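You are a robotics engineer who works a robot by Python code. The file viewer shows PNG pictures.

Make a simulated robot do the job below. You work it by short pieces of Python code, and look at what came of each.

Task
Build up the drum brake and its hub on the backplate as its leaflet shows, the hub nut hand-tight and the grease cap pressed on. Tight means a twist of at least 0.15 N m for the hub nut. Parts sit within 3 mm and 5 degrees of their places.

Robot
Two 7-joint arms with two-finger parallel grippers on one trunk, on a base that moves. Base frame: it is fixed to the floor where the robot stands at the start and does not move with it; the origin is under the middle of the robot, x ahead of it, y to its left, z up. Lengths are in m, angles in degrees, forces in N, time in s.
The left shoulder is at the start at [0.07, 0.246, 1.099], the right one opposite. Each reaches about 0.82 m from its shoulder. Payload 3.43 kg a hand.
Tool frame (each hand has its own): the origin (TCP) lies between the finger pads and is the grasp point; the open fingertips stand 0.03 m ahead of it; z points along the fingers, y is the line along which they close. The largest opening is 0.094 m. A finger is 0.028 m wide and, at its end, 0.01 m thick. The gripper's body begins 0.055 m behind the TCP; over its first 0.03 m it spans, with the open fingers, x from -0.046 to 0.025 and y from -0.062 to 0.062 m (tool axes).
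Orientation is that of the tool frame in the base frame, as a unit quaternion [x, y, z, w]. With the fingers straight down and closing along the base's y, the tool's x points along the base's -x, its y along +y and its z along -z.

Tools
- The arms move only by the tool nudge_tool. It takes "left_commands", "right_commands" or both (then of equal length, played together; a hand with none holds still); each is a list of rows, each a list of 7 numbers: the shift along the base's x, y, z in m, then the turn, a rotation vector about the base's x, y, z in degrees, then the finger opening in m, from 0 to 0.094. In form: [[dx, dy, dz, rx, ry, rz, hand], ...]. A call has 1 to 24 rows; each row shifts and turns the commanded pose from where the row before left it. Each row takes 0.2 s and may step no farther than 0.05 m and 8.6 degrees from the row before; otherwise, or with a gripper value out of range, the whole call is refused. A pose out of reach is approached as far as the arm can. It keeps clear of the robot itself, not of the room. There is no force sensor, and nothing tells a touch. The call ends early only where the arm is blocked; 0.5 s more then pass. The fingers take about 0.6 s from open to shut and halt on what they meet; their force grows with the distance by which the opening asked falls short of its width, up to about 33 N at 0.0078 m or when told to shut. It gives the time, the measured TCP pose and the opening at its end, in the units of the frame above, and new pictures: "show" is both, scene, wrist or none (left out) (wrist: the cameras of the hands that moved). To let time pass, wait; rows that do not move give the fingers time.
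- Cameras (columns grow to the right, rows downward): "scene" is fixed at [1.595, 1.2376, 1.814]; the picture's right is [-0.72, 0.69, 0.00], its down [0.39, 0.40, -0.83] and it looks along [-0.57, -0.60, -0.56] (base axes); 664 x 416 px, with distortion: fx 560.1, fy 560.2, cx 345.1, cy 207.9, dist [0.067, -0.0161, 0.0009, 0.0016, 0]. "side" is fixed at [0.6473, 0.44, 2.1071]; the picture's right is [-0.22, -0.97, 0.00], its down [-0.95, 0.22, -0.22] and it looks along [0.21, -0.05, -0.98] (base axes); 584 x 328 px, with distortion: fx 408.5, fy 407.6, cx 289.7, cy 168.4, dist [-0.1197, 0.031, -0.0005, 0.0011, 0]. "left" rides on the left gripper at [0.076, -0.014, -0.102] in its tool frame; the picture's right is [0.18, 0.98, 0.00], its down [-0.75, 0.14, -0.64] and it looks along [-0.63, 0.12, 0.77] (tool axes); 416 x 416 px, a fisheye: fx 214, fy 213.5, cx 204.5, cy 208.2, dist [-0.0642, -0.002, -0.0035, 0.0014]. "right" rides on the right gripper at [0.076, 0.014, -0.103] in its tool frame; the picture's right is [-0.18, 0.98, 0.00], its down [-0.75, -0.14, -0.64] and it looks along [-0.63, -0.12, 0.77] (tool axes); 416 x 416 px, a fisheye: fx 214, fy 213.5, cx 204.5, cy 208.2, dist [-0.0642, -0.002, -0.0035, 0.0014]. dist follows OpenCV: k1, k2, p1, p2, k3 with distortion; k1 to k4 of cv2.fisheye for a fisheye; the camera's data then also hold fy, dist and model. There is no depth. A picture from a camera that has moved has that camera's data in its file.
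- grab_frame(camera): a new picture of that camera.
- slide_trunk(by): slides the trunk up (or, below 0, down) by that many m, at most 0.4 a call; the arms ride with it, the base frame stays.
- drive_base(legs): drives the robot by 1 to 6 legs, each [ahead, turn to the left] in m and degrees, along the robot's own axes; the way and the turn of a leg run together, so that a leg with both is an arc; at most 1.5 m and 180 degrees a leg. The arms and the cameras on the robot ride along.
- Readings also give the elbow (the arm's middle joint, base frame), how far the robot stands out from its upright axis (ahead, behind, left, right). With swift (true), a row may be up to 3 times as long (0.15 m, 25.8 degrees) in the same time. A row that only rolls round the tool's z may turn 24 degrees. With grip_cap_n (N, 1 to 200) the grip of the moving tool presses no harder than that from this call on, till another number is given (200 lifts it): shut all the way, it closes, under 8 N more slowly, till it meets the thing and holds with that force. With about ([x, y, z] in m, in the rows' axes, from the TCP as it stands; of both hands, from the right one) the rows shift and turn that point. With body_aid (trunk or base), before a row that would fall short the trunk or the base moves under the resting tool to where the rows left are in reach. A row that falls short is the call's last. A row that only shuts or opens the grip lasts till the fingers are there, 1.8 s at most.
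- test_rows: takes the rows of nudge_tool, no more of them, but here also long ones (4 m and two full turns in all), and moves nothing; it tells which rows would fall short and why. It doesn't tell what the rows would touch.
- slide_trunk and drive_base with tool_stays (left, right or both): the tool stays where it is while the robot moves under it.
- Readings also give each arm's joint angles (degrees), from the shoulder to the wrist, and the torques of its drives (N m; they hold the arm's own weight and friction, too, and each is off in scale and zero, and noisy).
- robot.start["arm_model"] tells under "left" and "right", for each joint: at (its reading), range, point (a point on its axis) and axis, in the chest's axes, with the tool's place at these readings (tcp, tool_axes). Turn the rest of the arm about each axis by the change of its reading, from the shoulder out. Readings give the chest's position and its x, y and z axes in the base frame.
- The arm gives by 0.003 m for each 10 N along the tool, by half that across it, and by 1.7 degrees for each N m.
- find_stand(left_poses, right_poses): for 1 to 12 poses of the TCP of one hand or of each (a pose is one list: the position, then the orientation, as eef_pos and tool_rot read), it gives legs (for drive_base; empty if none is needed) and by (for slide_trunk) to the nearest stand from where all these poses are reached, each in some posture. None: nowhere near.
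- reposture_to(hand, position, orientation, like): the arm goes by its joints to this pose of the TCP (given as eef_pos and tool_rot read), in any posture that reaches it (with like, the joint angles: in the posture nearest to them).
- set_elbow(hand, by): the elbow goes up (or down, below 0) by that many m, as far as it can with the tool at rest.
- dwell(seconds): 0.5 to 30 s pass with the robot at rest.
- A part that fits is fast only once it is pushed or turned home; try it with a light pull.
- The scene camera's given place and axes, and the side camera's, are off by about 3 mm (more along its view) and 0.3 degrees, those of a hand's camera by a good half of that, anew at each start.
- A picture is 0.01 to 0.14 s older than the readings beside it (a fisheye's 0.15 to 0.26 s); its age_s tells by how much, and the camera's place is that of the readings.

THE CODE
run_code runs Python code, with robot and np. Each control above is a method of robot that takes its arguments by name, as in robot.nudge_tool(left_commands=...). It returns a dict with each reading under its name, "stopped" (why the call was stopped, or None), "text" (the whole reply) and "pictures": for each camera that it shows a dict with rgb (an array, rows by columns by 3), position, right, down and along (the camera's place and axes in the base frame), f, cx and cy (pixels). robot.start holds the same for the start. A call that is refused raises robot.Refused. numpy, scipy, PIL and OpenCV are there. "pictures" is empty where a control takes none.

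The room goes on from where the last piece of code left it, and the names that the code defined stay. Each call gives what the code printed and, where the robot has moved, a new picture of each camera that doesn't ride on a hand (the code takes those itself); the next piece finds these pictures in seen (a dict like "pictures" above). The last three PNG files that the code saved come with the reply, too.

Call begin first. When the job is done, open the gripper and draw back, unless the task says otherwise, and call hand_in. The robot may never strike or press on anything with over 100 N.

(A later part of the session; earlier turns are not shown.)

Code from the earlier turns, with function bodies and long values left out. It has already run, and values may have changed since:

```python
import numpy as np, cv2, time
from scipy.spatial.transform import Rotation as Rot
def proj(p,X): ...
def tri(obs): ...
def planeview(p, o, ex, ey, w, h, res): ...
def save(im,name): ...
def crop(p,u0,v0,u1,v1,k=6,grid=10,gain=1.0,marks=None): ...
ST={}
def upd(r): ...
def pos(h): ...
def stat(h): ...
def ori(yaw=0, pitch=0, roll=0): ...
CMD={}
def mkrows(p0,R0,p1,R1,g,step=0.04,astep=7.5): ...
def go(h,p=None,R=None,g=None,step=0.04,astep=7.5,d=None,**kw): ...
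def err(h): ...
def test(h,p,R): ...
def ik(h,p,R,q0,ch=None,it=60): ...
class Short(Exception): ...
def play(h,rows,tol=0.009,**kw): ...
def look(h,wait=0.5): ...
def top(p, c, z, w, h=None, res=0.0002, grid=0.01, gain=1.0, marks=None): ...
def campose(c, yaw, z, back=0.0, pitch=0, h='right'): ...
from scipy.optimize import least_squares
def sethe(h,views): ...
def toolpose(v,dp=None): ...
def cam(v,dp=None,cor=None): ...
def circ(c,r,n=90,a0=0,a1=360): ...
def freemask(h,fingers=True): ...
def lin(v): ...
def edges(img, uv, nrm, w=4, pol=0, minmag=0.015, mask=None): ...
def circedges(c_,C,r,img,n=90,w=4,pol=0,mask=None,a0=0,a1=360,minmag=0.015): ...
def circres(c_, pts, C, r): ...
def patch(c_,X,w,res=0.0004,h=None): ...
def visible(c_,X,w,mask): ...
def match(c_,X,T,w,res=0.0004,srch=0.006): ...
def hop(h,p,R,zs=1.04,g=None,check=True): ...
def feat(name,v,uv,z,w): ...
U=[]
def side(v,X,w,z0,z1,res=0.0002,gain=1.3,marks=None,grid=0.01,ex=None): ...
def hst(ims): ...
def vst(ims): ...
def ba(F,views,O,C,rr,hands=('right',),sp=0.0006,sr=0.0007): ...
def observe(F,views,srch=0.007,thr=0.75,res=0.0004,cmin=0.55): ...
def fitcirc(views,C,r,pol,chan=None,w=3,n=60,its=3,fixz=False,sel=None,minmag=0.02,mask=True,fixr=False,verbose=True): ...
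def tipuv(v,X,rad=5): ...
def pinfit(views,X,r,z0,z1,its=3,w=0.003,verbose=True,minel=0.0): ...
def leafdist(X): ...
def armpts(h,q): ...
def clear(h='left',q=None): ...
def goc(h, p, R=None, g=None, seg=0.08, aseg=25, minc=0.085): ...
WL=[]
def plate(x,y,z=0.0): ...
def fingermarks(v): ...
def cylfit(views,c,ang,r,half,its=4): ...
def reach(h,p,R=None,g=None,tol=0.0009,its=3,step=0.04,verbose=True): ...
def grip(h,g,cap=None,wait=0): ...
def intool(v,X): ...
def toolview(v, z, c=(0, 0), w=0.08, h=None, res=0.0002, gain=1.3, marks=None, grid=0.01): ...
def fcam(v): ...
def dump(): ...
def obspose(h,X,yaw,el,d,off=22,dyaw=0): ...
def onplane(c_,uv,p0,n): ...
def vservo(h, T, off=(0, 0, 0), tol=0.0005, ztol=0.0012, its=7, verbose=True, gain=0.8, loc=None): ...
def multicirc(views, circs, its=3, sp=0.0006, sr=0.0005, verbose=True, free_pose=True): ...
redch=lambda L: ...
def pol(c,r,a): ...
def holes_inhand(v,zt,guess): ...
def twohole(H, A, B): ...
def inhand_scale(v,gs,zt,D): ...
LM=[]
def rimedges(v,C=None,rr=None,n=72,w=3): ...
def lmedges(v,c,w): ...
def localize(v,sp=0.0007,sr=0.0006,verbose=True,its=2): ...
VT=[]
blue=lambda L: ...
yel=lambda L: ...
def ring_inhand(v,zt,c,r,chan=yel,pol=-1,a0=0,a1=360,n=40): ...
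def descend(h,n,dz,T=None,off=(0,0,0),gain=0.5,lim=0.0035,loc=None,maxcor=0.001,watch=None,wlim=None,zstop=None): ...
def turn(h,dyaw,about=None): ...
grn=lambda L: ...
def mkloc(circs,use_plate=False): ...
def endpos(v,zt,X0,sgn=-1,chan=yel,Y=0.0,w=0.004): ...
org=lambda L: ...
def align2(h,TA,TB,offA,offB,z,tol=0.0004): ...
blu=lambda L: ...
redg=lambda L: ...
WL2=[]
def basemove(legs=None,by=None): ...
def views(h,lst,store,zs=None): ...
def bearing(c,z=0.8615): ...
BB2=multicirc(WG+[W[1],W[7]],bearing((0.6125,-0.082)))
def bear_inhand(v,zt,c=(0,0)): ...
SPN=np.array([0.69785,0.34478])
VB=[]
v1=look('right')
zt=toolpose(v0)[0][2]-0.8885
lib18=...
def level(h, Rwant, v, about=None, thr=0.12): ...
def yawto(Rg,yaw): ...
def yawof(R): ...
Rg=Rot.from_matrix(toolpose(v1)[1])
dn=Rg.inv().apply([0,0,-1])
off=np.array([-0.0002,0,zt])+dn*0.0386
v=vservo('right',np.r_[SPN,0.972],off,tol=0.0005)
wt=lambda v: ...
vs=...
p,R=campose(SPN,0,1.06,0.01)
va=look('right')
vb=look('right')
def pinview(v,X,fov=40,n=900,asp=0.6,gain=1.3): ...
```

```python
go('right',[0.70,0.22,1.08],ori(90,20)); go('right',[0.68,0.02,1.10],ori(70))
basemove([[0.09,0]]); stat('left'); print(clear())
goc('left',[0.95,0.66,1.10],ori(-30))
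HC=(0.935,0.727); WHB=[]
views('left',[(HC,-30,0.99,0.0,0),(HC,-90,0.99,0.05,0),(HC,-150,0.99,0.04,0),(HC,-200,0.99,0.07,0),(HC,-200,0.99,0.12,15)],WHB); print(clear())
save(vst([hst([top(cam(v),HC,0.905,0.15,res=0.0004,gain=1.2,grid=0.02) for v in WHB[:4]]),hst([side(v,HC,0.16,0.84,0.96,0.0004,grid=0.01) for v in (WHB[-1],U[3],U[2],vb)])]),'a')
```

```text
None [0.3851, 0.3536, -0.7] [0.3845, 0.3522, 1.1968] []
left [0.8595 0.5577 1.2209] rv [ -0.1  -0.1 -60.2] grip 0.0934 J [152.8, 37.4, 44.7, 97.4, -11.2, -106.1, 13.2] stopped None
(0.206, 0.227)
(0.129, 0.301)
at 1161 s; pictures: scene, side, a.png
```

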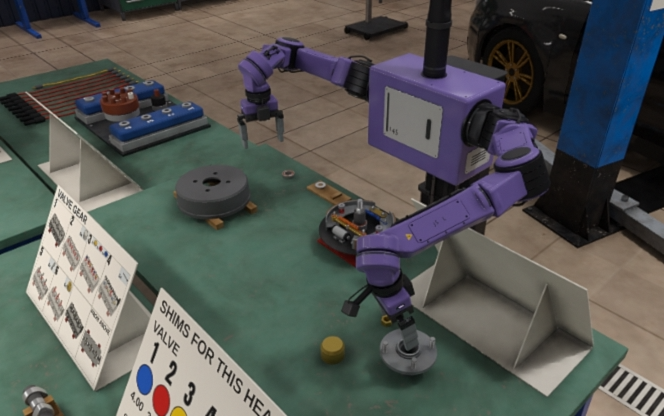

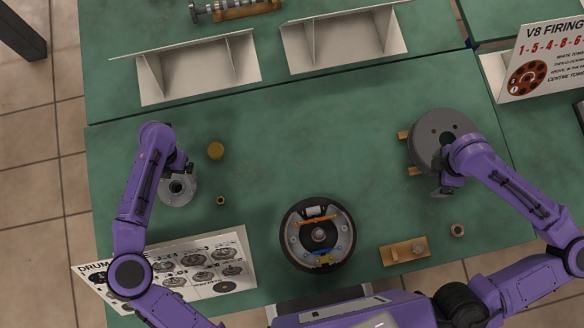

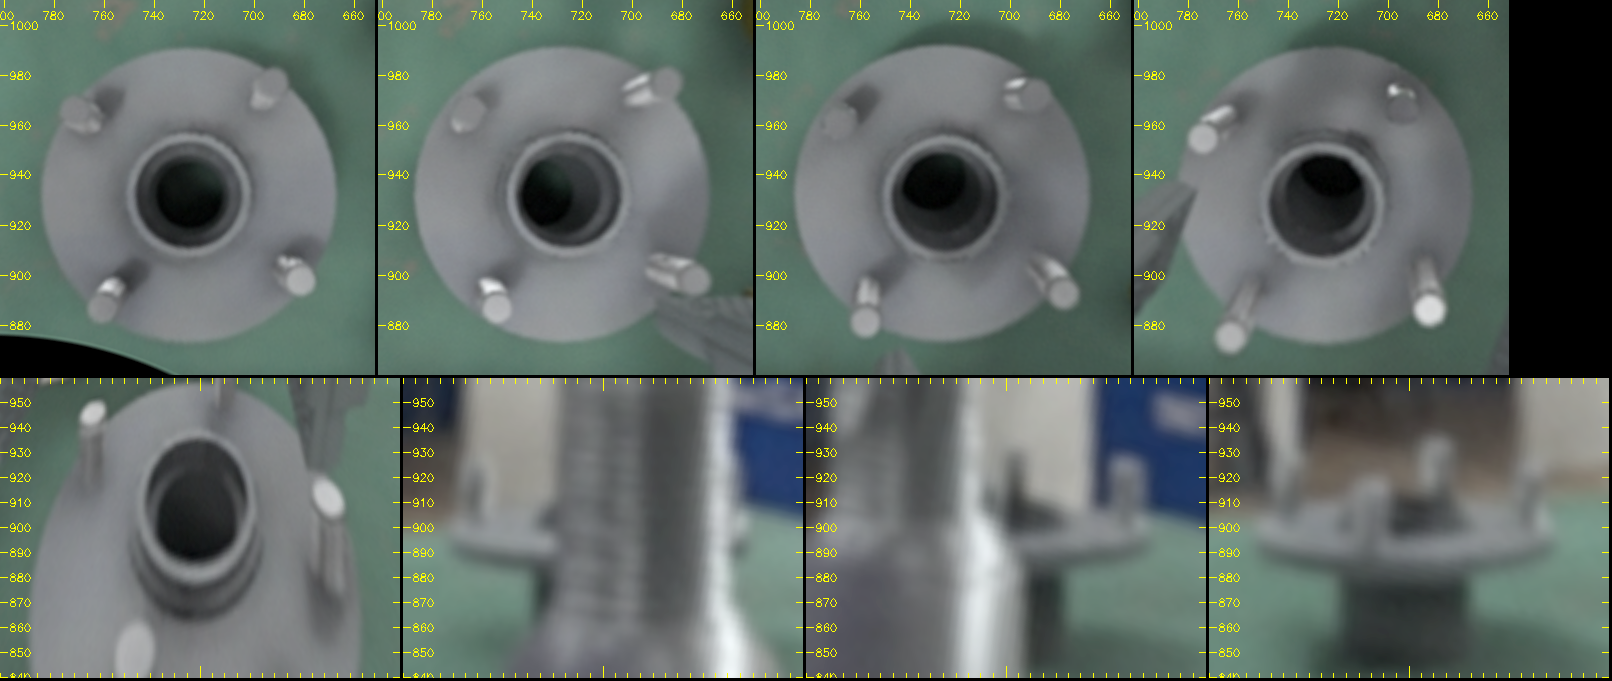

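```python
hv=WHB+WL2[:2]+[WL[2]]
mag=lambda L:L[...,0]+L[...,2]-2*L[...,1]
HB=multicirc(hv,[dict(name='flange',C=np.array([0.932,0.7257,0.900]),r=0.0603,pol=-1,chan=mag,w=3,n=60,sel='far',minmag=0.008),dict(name='bore',C=np.array([0.932,0.7257,0.912]),r=0.0208,pol=1,w=2.5,n=48)])
tips={0:[(975,694),(977,686),(972,691),(967,694)],1:[(965,770),(965,765),(961,769),(955,774)],2:[(887,761),(887,754),(881.5,758),(875,763)],3:[(898,681.5),(898,675),(892.5,679),(886,683.5)]}
STUD=[]
for k,l in tips.items():
    X,e=tri([(cam(v),proj(cam(v),[x/1000,y/1000,0.905])) for v,(x,y) in zip(WHB,l)]); STUD.append(X); d=X-HB[1]['C']; print(X,np.abs(e).max(),np.hypot(d[0],d[1]),np.degrees(np.arctan2(d[1],d[0])))
save(hst([side(WHB[-1],HB[1]['C'],0.07,0.86,0.945,0.00015,gain=1.2),top(cam(WHB[0]),HB[1]['C'],HB[1]['C'][2],0.07,res=0.00014,gain=1.5)]),'a')
```

```text
flange [931.75 726.36 901.6 ] r 60.16 [60, 54, 57, 43, 33, 59, 45, 24]
bore [931.79 726.39 910.52] r 20.62 [48, 48, 48, 48, 48, 48, 48, 48]
mad 0.14763978904772485
[0.9716 0.6963 0.9244] 1.6 0.04988959560057715 -37.096932277899825
[0.9615 0.7663 0.9255] 1.4 0.04975059298669721 53.310094366855324
[0.8923 0.7566 0.9282] 1.1 0.04971895148042997 142.52568460068503
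[0.9019 0.687  0.9279] 1.1 0.04944526043513787 -127.19324865448858
at 1161 s; pictures: a.png
```

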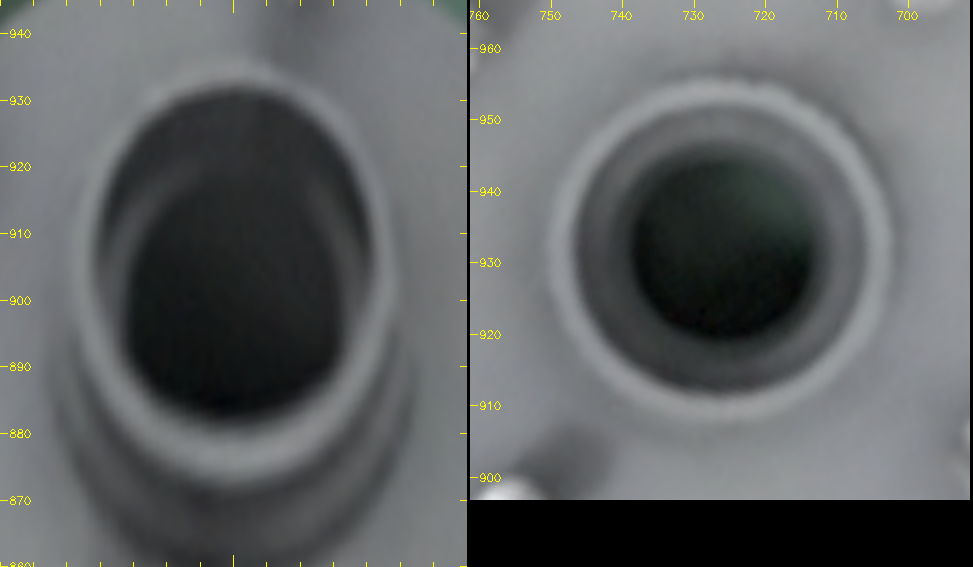

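```python
HC=HB[1]['C'][:2].copy()
upd(robot.set_elbow(hand='left',by=0.06)); print(clear(),ST['left_elbow'])
goc('left',[0.945,0.735,1.0],ori(-120,15))
R=ori(-97,50); p=np.array([0.93,0.70,0.985]); print(test('left',p,R))
goc('left',p,R); v=look('left'); WHB.append(v); print(clear(),ST['left_elbow'])
mkloc(HB[1:])(v)
save(side(v,HC,0.13,0.86,0.94,0.00012,gain=1.2),'a')
```

```text
(0.171, 0.302) [0.6898, 0.7338, 1.3035]
every row is in reach
(0.104, 0.234) [0.6547, 0.7988, 1.2614]
loc [-0.76  0.38 -0.97] [48]
at 1170 s; pictures: scene, side, a.png
```

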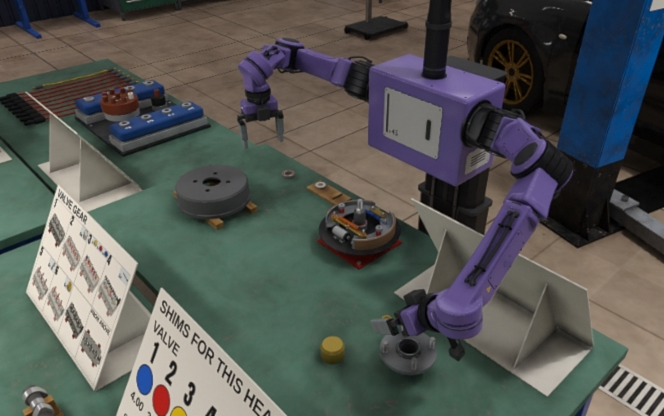

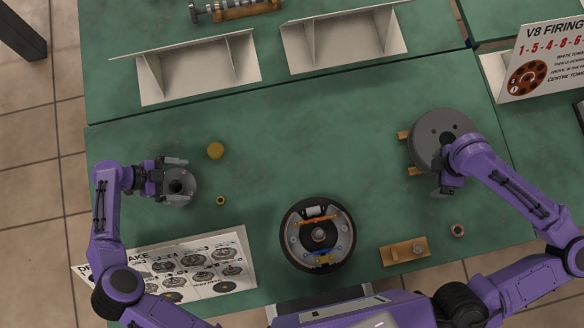

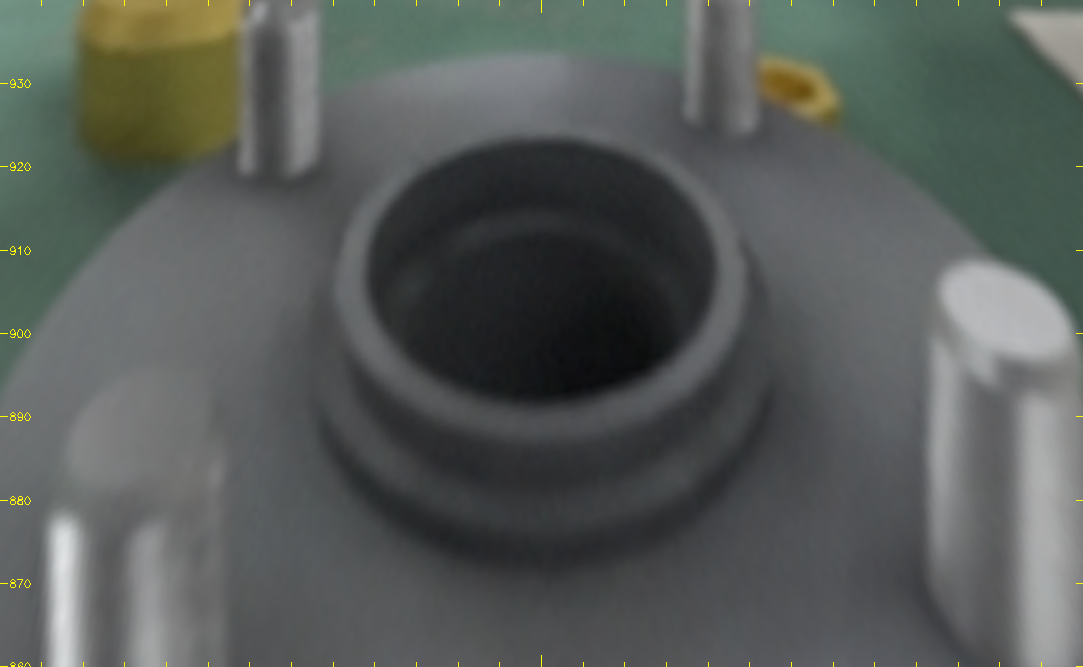

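```python
lin_=multicirc(VB+[va]+VT[:5],[dict(name='linL',C=plate(0,0,0.033),r=0.0994,pol=-1,chan=yel,a0=42,a1=152,n=50,sel='far',w=2.5,minmag=0.02),dict(name='linR',C=plate(0,0,0.033),r=0.0994,pol=-1,chan=yel,a0=-153,a1=-62,n=50,sel='far',w=2.5,minmag=0.02)],free_pose=False)
LM+=lin_
goc('left',[0.935,0.72,1.02],ori(-60,0)); print(clear(),ST['left_elbow'])
if ST['left_elbow'][2]<1.33: upd(robot.set_elbow(hand='left',by=0.05))
R=ori(7.9); goc('left',[HC[0],HC[1],0.98],R,0.054); goc('left',[HC[0],HC[1],0.95]); print(clear(),ST['left_elbow'])
locH=mkloc(HB)
v=vservo('left',np.r_[HC,0.914],(0,0,0.03),tol=0.0005,loc=locH); print(level('left',R,v))
vs=descend('left',9,0.0015,HC,(0,0,0.03),lim=0.002,loc=locH); print(clear())
save(crop(vs[-1],90,60,330,250,3,20,1.2),'a')
```

```text
linL [697.71 345.   932.58] r 99.34 [49, 37, 50, 48, 44, 36, 37, 50, 41]
linR [697.61 345.32 932.35] r 99.55 [50, 50, 39, 50, 50, 50, 50, 47, 28]
mad 0.13025576872460212
(0.191, 0.153) [0.661, 0.6684, 1.3917]
(0.161, 0.126) [0.6983, 0.6254, 1.362]
servo 4 err mm [ 0.22 -0.31 -0.43] tcp [0.932  0.726  0.9436] rot [ 0.1  -0.09 -0.21]
[-0.1   0.09  0.21]
 z 942.3 (912.3) lag 0.3 xy [ 0.5 -0.5] tilt [ 0.3 -0.3  0. ] t1 16.34 
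 z 942.3 (912.3) lag 1.8 xy [ 0.5 -0.6] tilt [ 0.3 -0.3  0. ] t1 16.37 
 z 940.5 (910.5) lag 1.5 xy [-0.3  0. ] tilt [ 0.2 -0.3  0.2] t1 16.32 
 z 938.3 (908.3) lag 0.7 xy [ 0.5 -0.4] tilt [ 0.3 -0.2  0.1] t1 16.72 
 z 936.2 (906.2) lag 0.1 xy [-0.1  0.2] tilt [ 0.2 -0.2  0.1] t1 16.21 
 z 935.5 (905.5) lag 0.9 xy [-0.2  0.6] tilt [ 0.1 -0.3  0.2] t1 15.52 
 z 935.5 (905.5) lag 2.5 xy [-0.3  0.5] tilt [ 0.1 -0.3  0.2] t1 13.89 
 lag stop
(0.153, 0.131)
at 1194 s; pictures: scene, side, a.png
```

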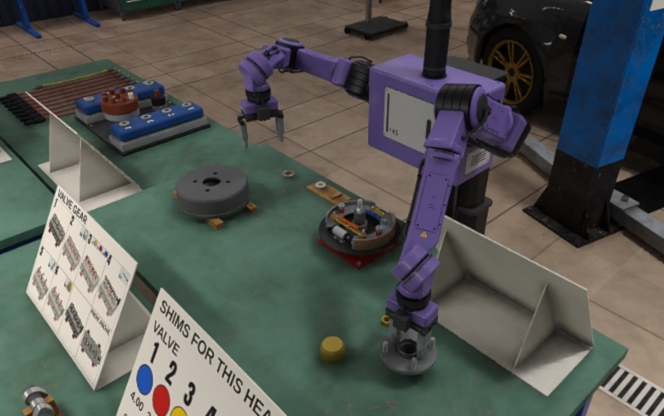

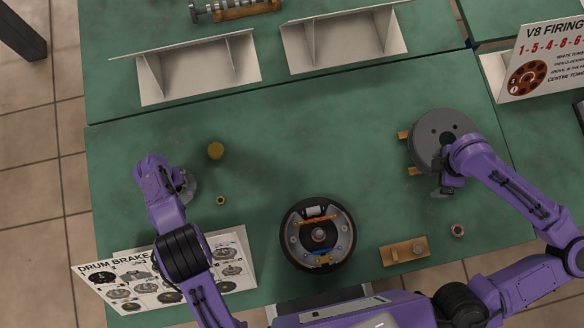

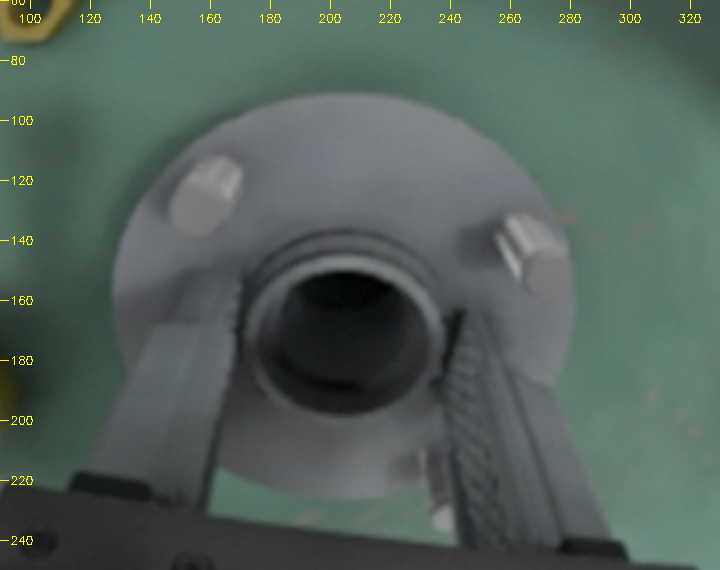

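```python
def hub_inhand(v,g=None,verbose=True):
    # 5-dof pose of hub in hand-level frame from bore and flange circles
    fc=fcam(v); L=lin(v); x=np.array([0,0,-0.025,0,0.]) if g is None else np.array(g)
    dz=HB[0]['C'][2]-HB[1]['C'][2]; m=freemask(v['hand'],False)
    def camh(x):
        Rm=Rot.from_rotvec([x[3],x[4],0]).as_matrix(); q=dict(fc); q['position']=Rm.T@(fc['position']-x[:3])
        for k in('right','down','along'): q[k]=Rm.T@fc[k]
        return q
    for it in range(3):
        q=camh(x); w=4 if it==0 else 2
        e1=circedges(q,[0,0,0],HB[1]['r'],L.mean(2),60,w,1,m)
        e2=np.vstack([circedges(q,[0,0,dz],HB[0]['r'],mag(L),50,w,-1,m,95,265,0.006),circedges(q,[0,0,dz],HB[0]['r'],mag(L),8,w,-1,m,-12,12,0.006)])
        f=lambda x:np.r_[circres(camh(x),e1,[0,0,0],HB[1]['r']),circres(camh(x),e2,[0,0,dz],HB[0]['r'])]
        s=least_squares(f,x,loss='cauchy',f_scale=0.3,x_scale=[1e-3]*3+[1e-2]*2); x=s.x
    if verbose: print('hub',np.round(x[:3]*1000,2),np.round(np.degrees(x[3:]),2),len(e1),len(e2),round(np.median(np.abs(s.fun)),2))
    return x
go('left',d=[0,0,0.0018]); v0=look('left'); locH(v0); hub_inhand(v0)
print(grip('left',0.0,cap=200)); v1=look('left'); locH(v1); hub_inhand(v1)
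go('left',d=[0,0,0.012],step=0.004); v2=look('left'); print(v2['grip'],err('left'),v2['tau'],v1['tau']); hub_inhand(v2)
save(hst([toolview(v,0.025,(0.0,0),w=0.13,h=0.13,res=0.0003,gain=1.2,marks=[(0,0)]) for v in (v0,v1,v2)]),'a')
```

```text
loc [-0.32 -0.75  0.18] [25, 48]
hub [ -0.04  -0.64 -24.54] [-0.49  0.6 ] 60 58 0.19
0.048
loc [-0.37 -0.69  0.2 ] [24, 48]
hub [  0.09  -0.22 -24.75] [-0.74  0.54] 60 58 0.2
0.048 (array([3.36, 1.25, 0.15]), array([ 0.1 , -0.09,  0.04])) [21.81, -2.93, -2.37, -8.48, -0.07, -0.03, -0.14] [15.15, -0.75, -0.94, -4.78, -0.02, -0.31, -0.23]
hub [  0.02  -0.3  -24.69] [-0.06  0.02] 60 58 0.22
at 1199 s; pictures: scene, side, a.png
```

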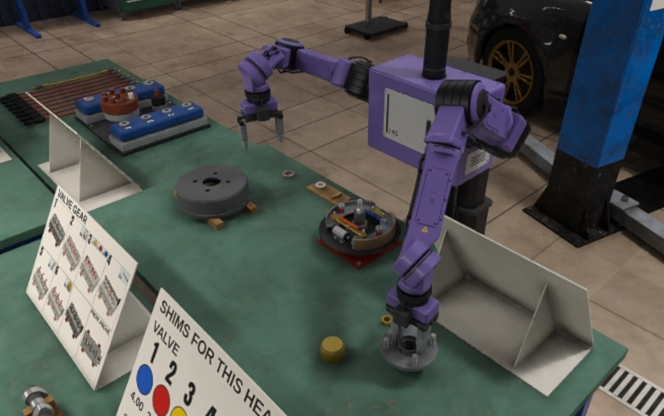

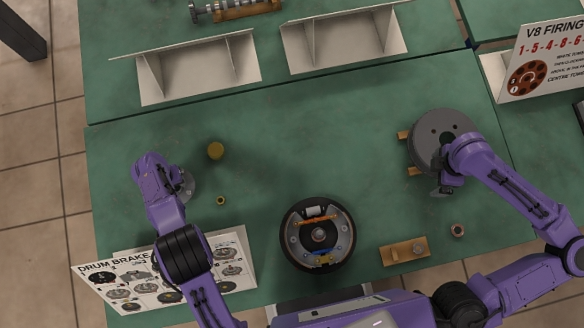

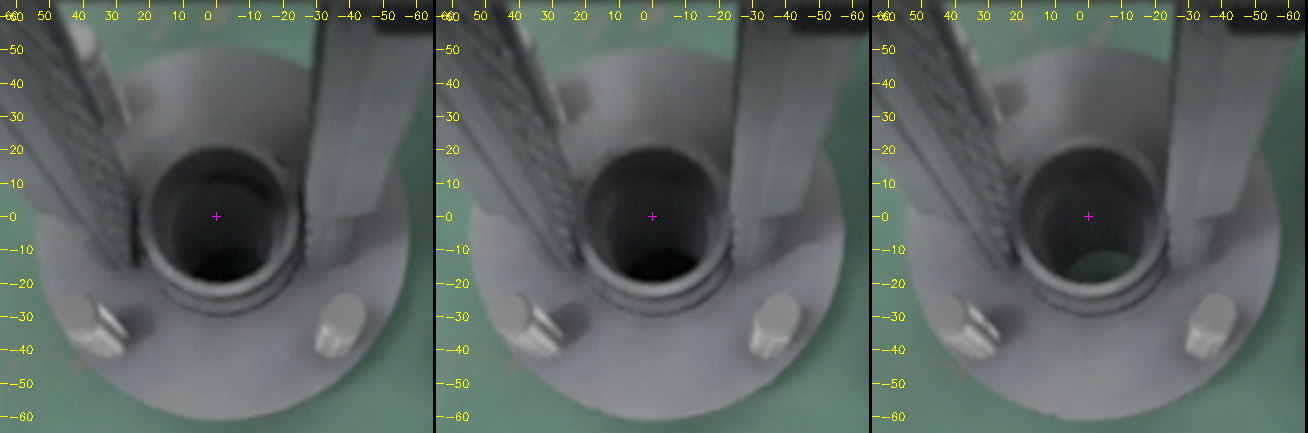

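```python
def slow(h,p,R=None,step=0.015,astep=4):
    c=CMD[h]; R=c['R'] if R is None else R
    rows=mkrows(c['p'],c['R'],p,R,c['g'],step,astep); 
    q,ok=ik(h,np.asarray(p)-[0.008,0,-0.002],R,ST[h+'_joint angles']); cl=clear(h,q)
    if h=='left' and (cl[0]<0.085 or cl[1]<0.05): print('CLEARANCE',cl); raise Short()
    return play(h,rows)
slow('left',[0.932,0.72,1.0]); slow('left',[0.92,0.58,1.0]); v=look('left'); hub_inhand(v)
slow('left',[0.88,0.45,1.02],ori(-0.87)); slow('left',[0.86,0.42,1.10]); v=look('left'); hub_inhand(v); print(clear(),ST['left_elbow'])
slow('left',[SPN[0],SPN[1],1.095]); v=look('left'); x=hub_inhand(v); localize(v); stat('left')
p,R=obspose('right',np.r_[SPN,0.96],95,8,0.26,off=15); print(p,test('right',p,R))
save(crop(v,60,0,360,250,3,20,1.2),'a')
```

```text
hub [  0.04  -0.24 -25.1 ] [-0.2  -0.52] 59 58 0.21
hub [  0.19  -0.28 -25.37] [ 0.36 -0.59] 57 58 0.22
(0.182, 0.164) [0.5893, 0.5395, 1.4468]
hub [ -0.02  -0.24 -24.87] [-0.73  0.53] 60 30 0.19
loc left [ 0.79  0.15 -0.66] sd [0.16 0.14 0.35] n [76, 9, 27, 27, 44] res [np.float64(0.02), np.float64(-0.1), np.float64(-0.13), np.float64(-0.01), np.float64(-0.03)]
left [0.6995 0.3441 1.0969] rv [ 0.  -0.1 -0.8] grip 0.048 J [158.7, 6.1, 54.1, 120.8, -8.7, -63.1, 84.1] stopped None
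[0.7232 0.2133 1.0261] every row is in reach
at 1212 s; pictures: scene, side, a.png
```

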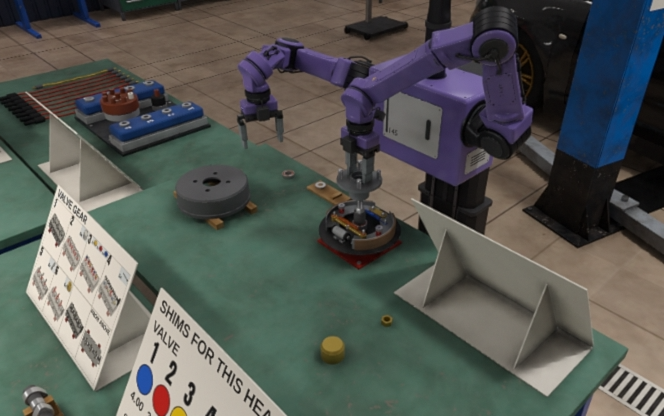

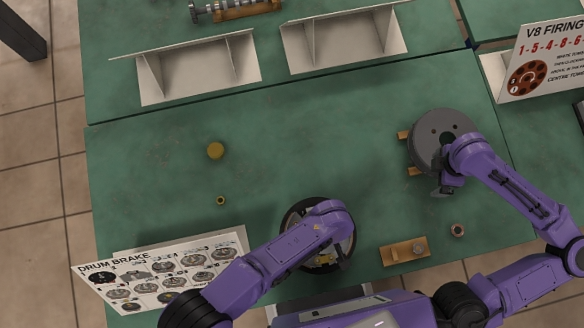

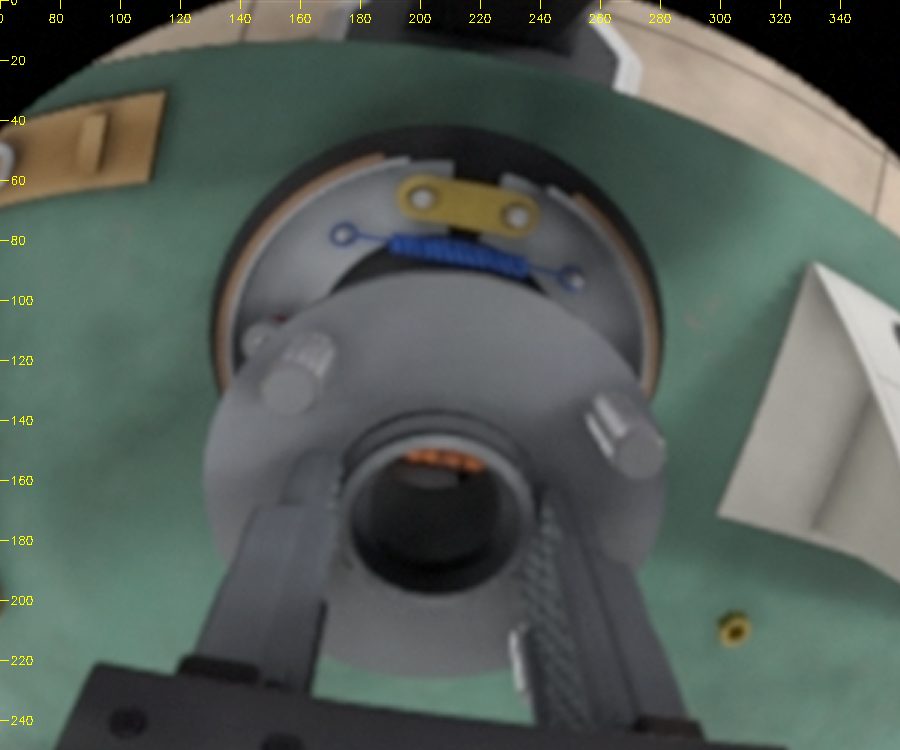

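```python
XM={'left':None,'right':None}
_fm=freemask if '_fm' not in globals() else _fm
def freemask(h,fingers=True):
    m=_fm(h,fingers)
    if fingers and XM[h] is not None: m=m.copy(); cv2.fillPoly(m,[XM[h]],0)
    return m
XM['left']=np.round(proj(fcam(v),circ([0,0,-0.034],0.064,60))).astype(np.int32)
p,R=obspose('right',np.r_[SPN,0.955],93,8,0.26,off=15)
go('right',[0.72,0.10,1.08],ori(90,30)); go('right',p,R); stat('right')
off=np.array([0,-0.0003,0.0857])
v=vservo('left',np.r_[SPN,0.998],off,tol=0.0008); print(level('left',ori(-0.87),v,off))
go('left',d=[0,0,-0.022],step=0.006)
v=vservo('left',np.r_[SPN,0.974],off,tol=0.0005)
vr=look('right',0); localize(vr)
save(side(vr,SPN,0.14,0.91,1.05,0.00016,gain=1.5),'a')
```

```text
right [0.7184 0.2138 1.0194] rv [ 53.7 -50.9  81.2] grip 0.0936 J [106.0, 87.0, 53.3, 134.5, -19.1, -49.4, -74.6] stopped None
servo 1 err mm [-0.62  0.44 -0.99] tcp [0.6972 0.3456 1.0827] rot [-0.04 -0.05  0.2 ]
[ 0.04  0.05 -0.2 ]
servo 1 err mm [0.27 0.29 0.78] tcp [0.6982 0.3454 1.0605] rot [-0.07 -0.01  0.3 ]
loc right [ 0.12 -0.83 -0.3 ] sd [0.25 0.45 0.26] n [23, 28, 51, 7] res [np.float64(0.03), np.float64(1.06), np.float64(0.63), np.float64(0.65)]
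at 1221 s; pictures: scene, side, a.png
```

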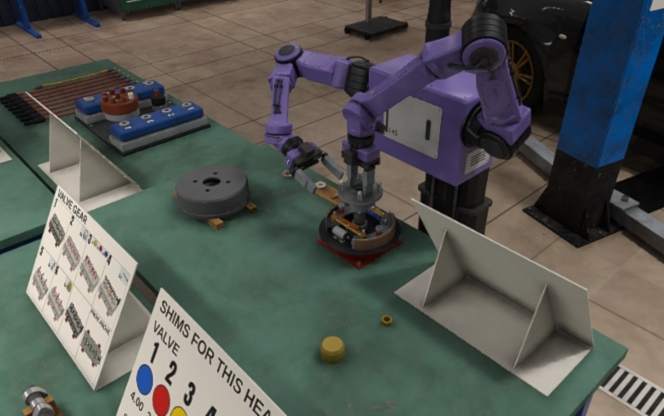

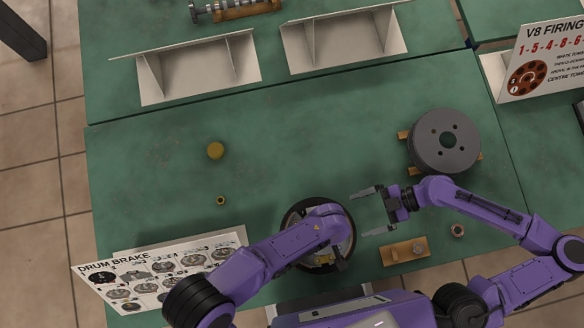

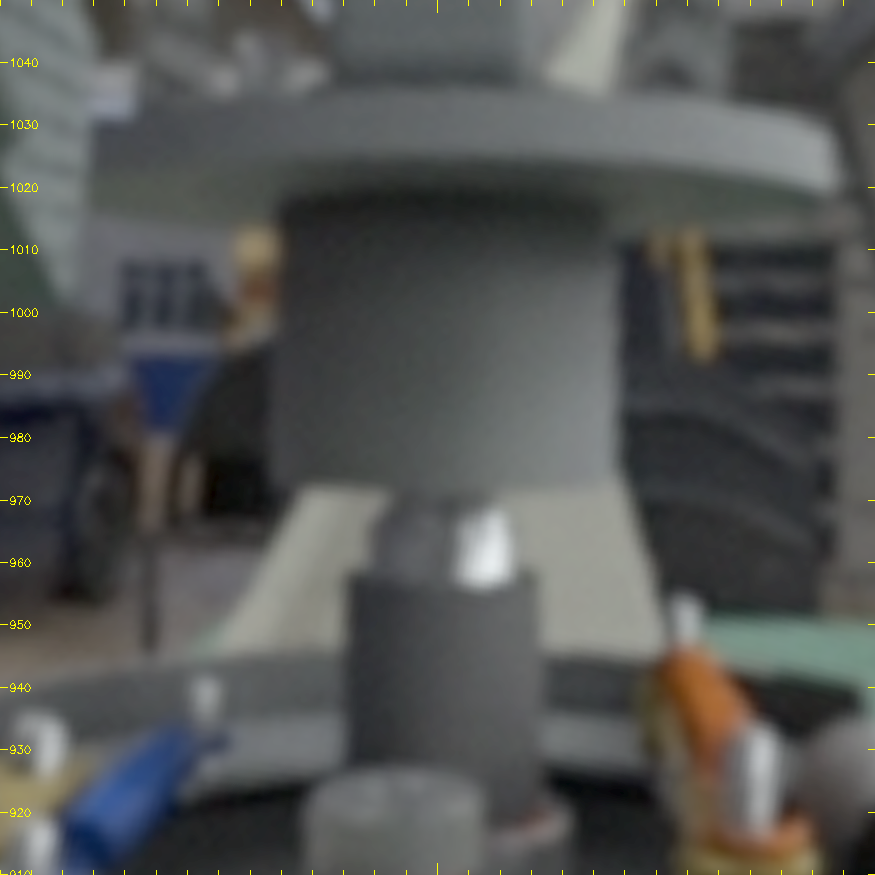

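```python
def hubw(v):
    x=hub_inhand(v,verbose=False); return np.r_[x[:3]*1000,np.degrees(x[3:])]
go('left',d=[-0.0003,-0.0003,-0.012],step=0.006)
v=vservo('left',np.r_[SPN,0.9525],off,tol=0.0005)
vs=descend('left',7,0.002,SPN,off,lim=0.003,watch=hubw,wlim=[1,1,1.5,2.5,2.5])
vr=look('right',0); localize(vr)
save(side(vr,SPN,0.14,0.90,1.02,0.00025,gain=1.5),'a')
```

```text
servo 4 err mm [-0.05  0.18 -0.73] tcp [0.6978 0.3454 1.0375] rot [-0.14 -0.04 -0.23]
 z 1036.1 (950.4) lag 0.4 xy [0.9 0.4] tilt [ 0.  -0.  -0.2] t1 11.59 [-0.35 -0.05  0.6   0.27  0.69]
 z 1034.0 (948.3) lag 0.4 xy [0.1 0.3] tilt [-0.  -0.1 -0.2] t1 11.61 [-0.23 -0.03  0.37 -0.35  0.33]
 z 1032.5 (946.8) lag 0.8 xy [-0.6  0.1] tilt [ 0.  -0.1 -0.2] t1 11.53 [-0.19 -0.05  0.31  0.24  0.35]
 z 1030.1 (944.4) lag 0.4 xy [0.1 0.6] tilt [-0.2 -0.1 -0.3] t1 11.85 [-0.49 -0.08  0.85 -0.22  0.56]
 z 1028.3 (942.6) lag 0.7 xy [0.  0.9] tilt [ 0.1 -0.1 -0.2] t1 11.75 [-0.44 -0.09  0.8   0.7   0.73]
 z 1025.4 (939.7) lag -0.3 xy [ 0.2 -0.8] tilt [ 0.  -0.1 -0.1] t1 11.69 [-0.05 -0.    0.12  0.09  0.26]
 z 1022.9 (937.2) lag -0.8 xy [ 0.4 -0.1] tilt [-0.1  0.1 -0.1] t1 11.49 [ 0.1  -0.05 -0.18  0.22  0.07]
loc right [ 0.1  -0.73 -0.22] sd [0.25 0.45 0.26] n [20, 36, 54, 5] res [np.float64(0.02), np.float64(0.92), np.float64(0.82), np.float64(0.66)]
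at 1235 s; pictures: scene, side, a.png
```

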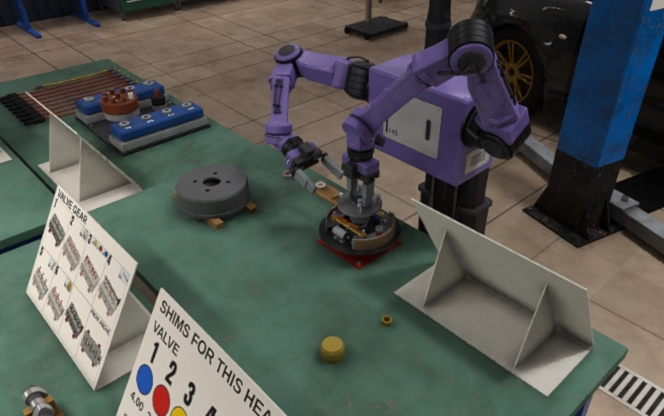

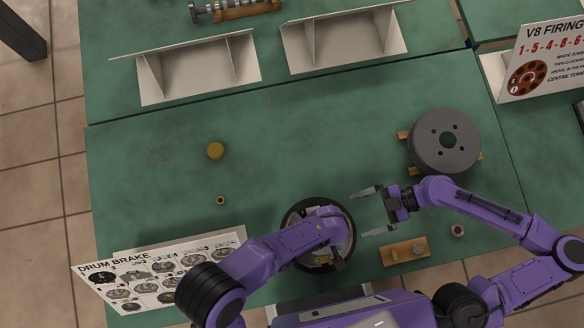

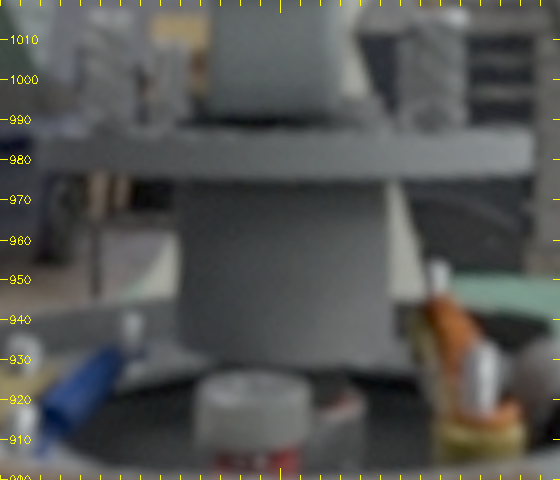

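```python
vs=descend('left',6,0.0025,SPN,off,lim=0.003,watch=hubw,wlim=[1.2,1,2,2.5,2.5],zstop=0.9255)
v=vservo('left',np.r_[SPN,0.9235],off,tol=0.0005,its=4)
vs=descend('left',12,0.002,SPN,off,lim=0.005,watch=hubw,wlim=[1.2,1,2,2.5,2.5],gain=0.3)
vr=look('right',0); localize(vr)
save(side(vr,SPN,0.14,0.90,1.02,0.00025,gain=1.5),'a')
```

```text
z 1020.6 (934.9) lag 0.2 xy [-0.7 -0.3] tilt [-0.1 -0.1 -0.3] t1 11.29 [ 0.13 -0.03 -0.2   0.47 -0.09]
 z 1018.9 (933.2) lag 0.9 xy [ 0.1 -0.8] tilt [ 0.1 -0.1 -0.1] t1 11.74 [-0.18 -0.12  0.35  0.31  0.1 ]
 z 1016.7 (931.0) lag 1.2 xy [0.1 0.2] tilt [-0.1 -0.1 -0.3] t1 11.86 [ 0.25 -0.04 -0.45  0.4  -0.54]
 z 1014.7 (929.0) lag 1.7 xy [-0.4 -0. ] tilt [-0.   0.  -0.2] t1 11.92 [ 0.55  0.11 -0.97 -0.94 -0.94]
 z 1012.0 (926.3) lag 1.6 xy [-0.5 -0.9] tilt [-0.1 -0.1 -0.2] t1 11.96 [-0.11 -0.07  0.19  0.19 -0.09]
 z 1009.1 (923.4) lag 1.1 xy [ 0.1 -0.1] tilt [-0.1 -0.1 -0.2] t1 12.01 [ 0.02 -0.11 -0.05  0.6  -0.35]
servo 0 err mm [ 0.09 -0.15 -0.06] tcp [0.6979 0.345  1.0091] rot [-0.1  -0.08 -0.16]
 z 1007.3 (921.6) lag 0.1 xy [ 0.6 -0.3] tilt [-0.1 -0.  -0.2] t1 12.07 [ 0.34  0.01 -0.63  0.29 -0.27]
 z 1004.6 (918.9) lag -0.5 xy [ 0.8 -0.1] tilt [-0.  -0.  -0.1] t1 12.57 [ 0.6   0.06 -0.96  0.84 -0.17]
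 z 1002.3 (916.6) lag -0.9 xy [-0.2 -0.3] tilt [-0.  -0.1 -0.3] t1 11.98 [ 0.39  0.04 -0.54  0.26 -0.07]
 z 1001.0 (915.3) lag -0.1 xy [-0.2  0.5] tilt [ 0.  -0.1 -0.2] t1 11.72 [ 0.49  0.03 -0.73  0.88  0.04]
 z 998.6 (912.9) lag -0.5 xy [0.6 0.1] tilt [-0.  -0.  -0.2] t1 11.69 [ 0.25 -0.04 -0.28  0.95  0.12]
 z 997.4 (911.7) lag 0.2 xy [-0.3 -0. ] tilt [-0.  -0.2 -0.2] t1 11.92 [-0.42 -0.14  0.92  0.91  0.8 ]
 z 996.0 (910.3) lag 0.9 xy [ 0.4 -0.2] tilt [-0.1 -0.1 -0.1] t1 12.08 [-0.22 -0.11  0.42  0.1   0.43]
 z 995.9 (910.2) lag 2.8 xy [ 0.4 -0.3] tilt [-0.  -0.2 -0.1] t1 10.37 [ 0.46 -0.02 -0.79  0.78 -0.29]
 z 996.0 (910.3) lag 4.8 xy [ 0.3 -0.3] tilt [ 0.  -0.2 -0.1] t1 8.35 [-0.02 -0.05  0.06  0.71  0.3 ]
 z 996.0 (910.3) lag 6.8 xy [ 0.3 -0.3] tilt [-0.1 -0.2 -0.1] t1 6.92 [-0.44 -0.07  0.87  0.55  0.66]
 lag stop
loc right [-0.48  0.18 -1.53] sd [0.28 0.51 0.27] n [18, 9, 59] res [np.float64(-0.05), np.float64(1.06), np.float64(0.39)]
at 1254 s; pictures: scene, side, a.png
```

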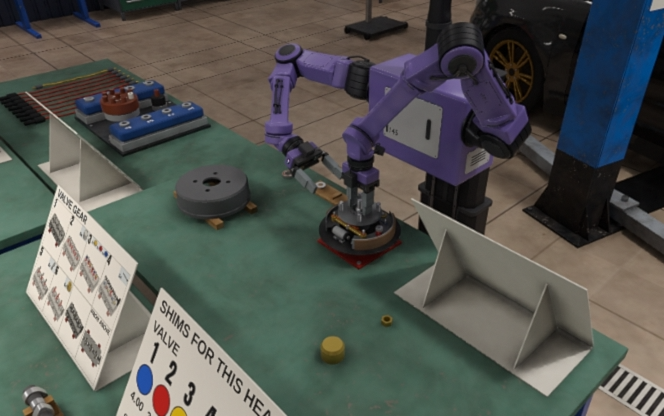

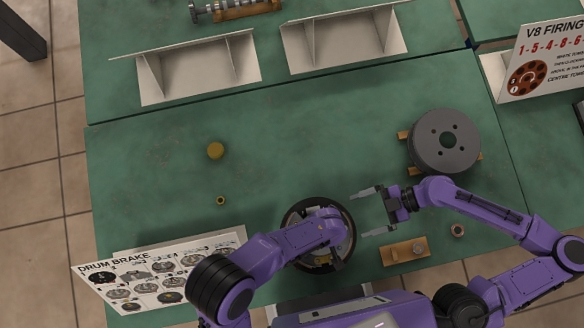

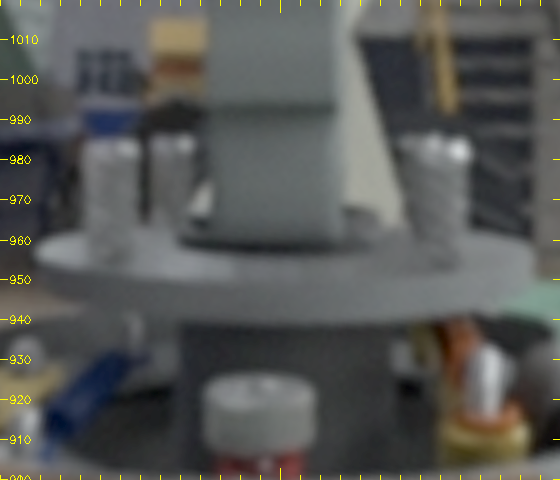

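```python
go('left',d=[0,0,0.004]); grip('left',0.060); go('left',d=[0,0,0.07],step=0.02); XM['left']=None
go('right',[0.72,0.10,1.08],ori(90,20)); go('right',[0.68,0.02,1.10],ori(70))
LM[:]=LM[2:]
VH=[]
for yaw,back in [(0,0.02),(-70,0.05),(-160,0.05)]:
    p,R=campose(SPN,yaw,1.07,back,0,'left'); goc('left',p,R,0.094); VH.append(look('left')); localize(VH[-1])
HP=multicirc(VH,[dict(name='bore',C=np.r_[SPN,0.971],r=0.0206,pol=1,w=2.5,n=48)],free_pose=False)
save(hst([top(cam(v),SPN,0.9615,0.15,res=0.0003,gain=1.2,grid=0.02,marks=[(*SPN,0.060)]) for v in VH]),'a')
```

```text
loc left [-0.13  0.63  0.59] sd [0.16 0.14 0.17] n [80, 50, 50] res [np.float64(-0.11), np.float64(0.16), np.float64(0.08)]
loc left [0.47 0.06 0.06] sd [0.15 0.13 0.16] n [116, 50, 39] res [np.float64(-0.05), np.float64(0.07), np.float64(0.04)]
loc left [-0.7  -0.75  1.65] sd [0.15 0.14 0.16] n [86, 48, 50] res [np.float64(-0.03), np.float64(0.06), np.float64(0.12)]
bore [697.87 344.77 969.98] r 20.56 [48, 48, 48]
mad 0.09234638537857039
at 1272 s; pictures: scene, side, a.png
```

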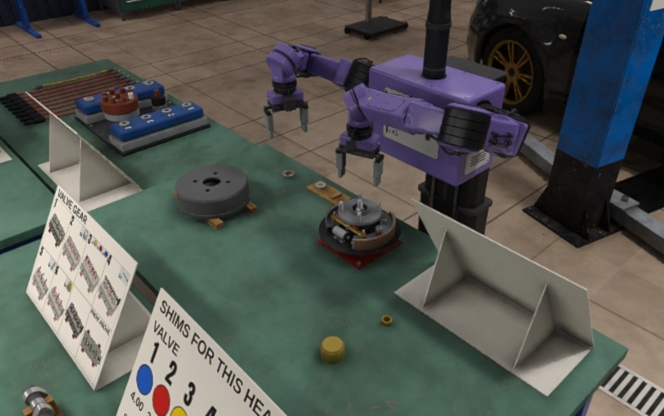

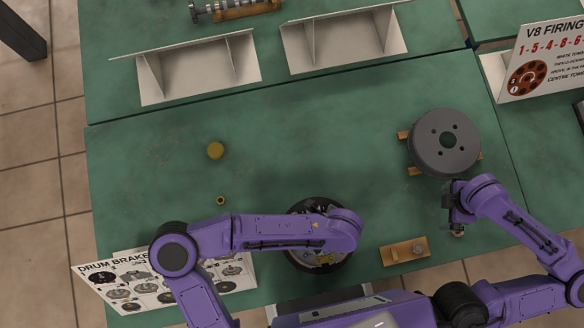

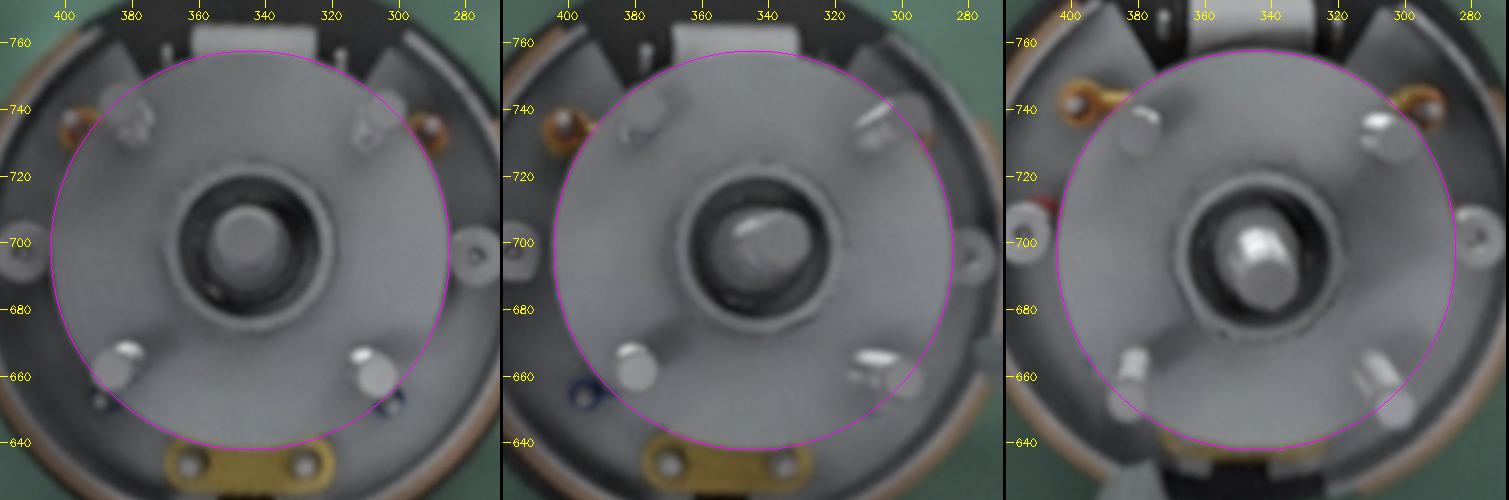

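```python
goc('left',[0.76,0.43,1.14],ori(-90)); goc('left',[0.86,0.56,1.22],ori(-60))
go('right',[0.72,0.0,1.08],ori(60)); basemove([[-0.09,0]])
G=np.mean([c['C'] for c in BB2],0); locB=mkloc(BB2[:2])
go('right',[G[0],G[1],0.97],ori(45),0.06); go('right',[G[0],G[1],0.90])
v0=vservo('right',np.r_[G[:2],0.8565],(0,0,0.03),tol=0.0008,ztol=0.0006,loc=locB); print(level('right',ori(45),v0)); 
v0=vservo('right',np.r_[G[:2],0.8565],(0,0,0.03),tol=0.0008,ztol=0.0006,loc=locB)
print(grip('right',0.0,cap=200)); v1=look('right'); locB(v1); print(pos('right'))
go('right',d=[0,0,0.03]); v2=look('right'); print(v2['grip'])
zt=toolpose(v0)[0][2]-0.8617; print(zt)
for v in (v0,v1,v2): print(bear_inhand(v,zt))
save(hst([toolview(v,zt,(0.0,0),w=0.07,h=0.07,res=0.00022,marks=[(0,0)]) for v in (v0,v1,v2)]),'a')
```

```text
None [0.2938, 0.353, -0.5] [0.2953, 0.354, 1.195] []
servo 2 err mm [0.22 0.22 0.54] tcp [ 0.6128 -0.0818  0.887 ] rot [0.15 0.06 0.13]
[-0.15 -0.06 -0.13]
servo 0 err mm [-0.36 -0.36  0.42] tcp [ 0.6122 -0.0823  0.8869] rot [0.25 0.07 0.23]
0.04
loc [-0.27 -0.06 -0.47] [40, 40]
[ 0.6124 -0.082   0.8874]
0.04
0.025216065364340623
(array([ 0.62, -0.01, 17.99]), array([ 0.42,  0.06, 15.  ]))
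(array([ 0.49, -0.22, 17.97]), array([ 0.28, -0.16, 15.01]))
(array([ 0.56, -0.22, 18.05]), array([ 0.28, -0.14, 15.03]))
at 1294 s; pictures: scene, side, a.png
```

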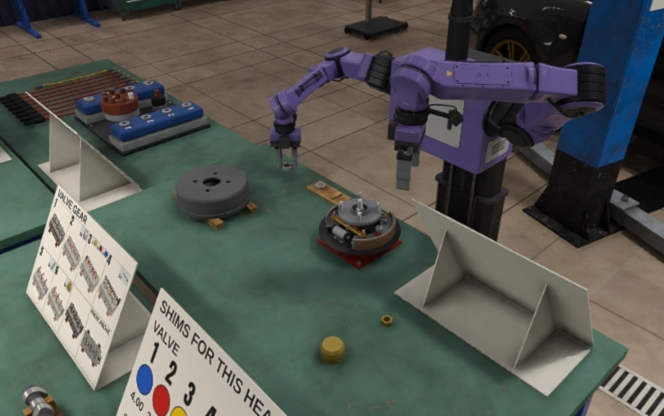

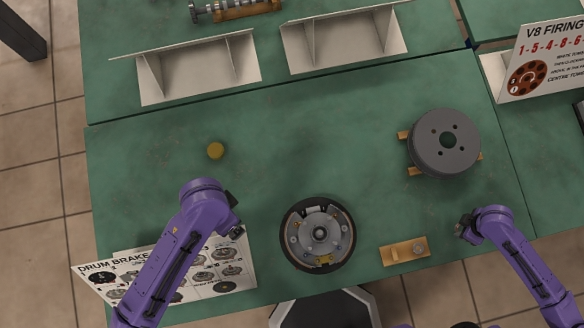

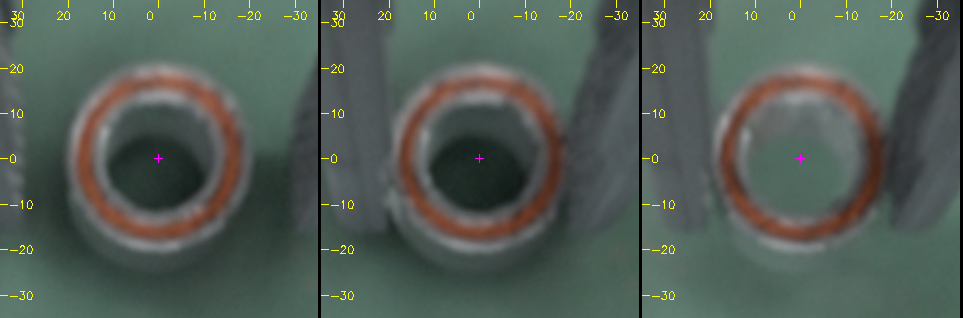

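```python
Rg=Rot.from_matrix(toolpose(v1)[1]); R=yawto(Rg,-0.9); off=np.array([-0.00042,-0.00018,0.0372])
go('right',[0.63,-0.06,1.02],step=0.03); go('right',[0.70,0.15,1.06],step=0.03); go('right',[SPN[0],SPN[1],1.06],R,step=0.03)
XM['right']=np.round(proj(fcam(v2),circ([0,0,-0.028],0.026,40))).astype(np.int32)
v=vservo('right',np.r_[SPN,0.998],off,tol=0.001); localize(v); print(level('right',R,v,off))
go('right',d=[0,0,-0.022],step=0.008)
v=vservo('right',np.r_[SPN,0.9725],off,tol=0.0003,its=9); localize(v)
wt=lambda v:ring_inhand(v,zt,(0,0),0.018,chan=yel,pol=-1,a0=60,a1=300,n=50)
vs=descend('right',8,0.0013,SPN,off,lim=0.0022,watch=wt,wlim=[1,1,0.5])
save(hst([toolview(q,zt,(0.003,0),w=0.07,h=0.07,res=0.00018) for q in (vs[0],vs[-1])]),'a')
```

```text
servo 2 err mm [-0.43  0.12 -0.19] tcp [0.697  0.3451 1.035 ] rot [-0.07  0.06  0.18]
loc right [-0.48  0.2   0.31] sd [0.13 0.12 0.19] n [90, 36, 40] res [np.float64(-0.1), np.float64(0.21), np.float64(0.07)]
[ 0.07 -0.06 -0.18]
servo 6 err mm [-0.23  0.16  0.36] tcp [0.6973 0.3451 1.0101] rot [-0.06  0.19  0.42]
loc right [ 1.27 -0.01  0.86] sd [0.13 0.11 0.21] n [68, 35, 39] res [np.float64(-0.16), np.float64(0.17), np.float64(0.13)]
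 z 1008.7 (971.5) lag 0.0 xy [-0.2  0.3] tilt [-0.1  0.1  0.4] t1 12.12 [-0.1   0.01 -0.06]
 z 1007.2 (970.0) lag -0.2 xy [ 0.2 -1.1] tilt [-0.   0.2  0.4] t1 11.39 [-0.07  0.02 -0.02]
 z 1007.0 (969.8) lag 0.9 xy [-0.8  0.1] tilt [-0.1  0.1  0.4] t1 10.45 [-0.05  0.01 -0.01]
 z 1006.8 (969.6) lag 1.9 xy [-0.7  0.1] tilt [-0.   0.2  0.4] t1 10.63 [-0.05  0.01 -0.07]
 z 1005.5 (968.3) lag 1.9 xy [-0.   0.1] tilt [0.1 0.2 0. ] t1 10.13 [ 0.8  -0.11 -0.09]
 z 1005.0 (967.8) lag 2.8 xy [0.1 0. ] tilt [ 0.2  0.1 -0. ] t1 9.51 [ 0.95 -0.1  -0.09]
 lag stop
at 1317 s; pictures: scene, side, a.png
```

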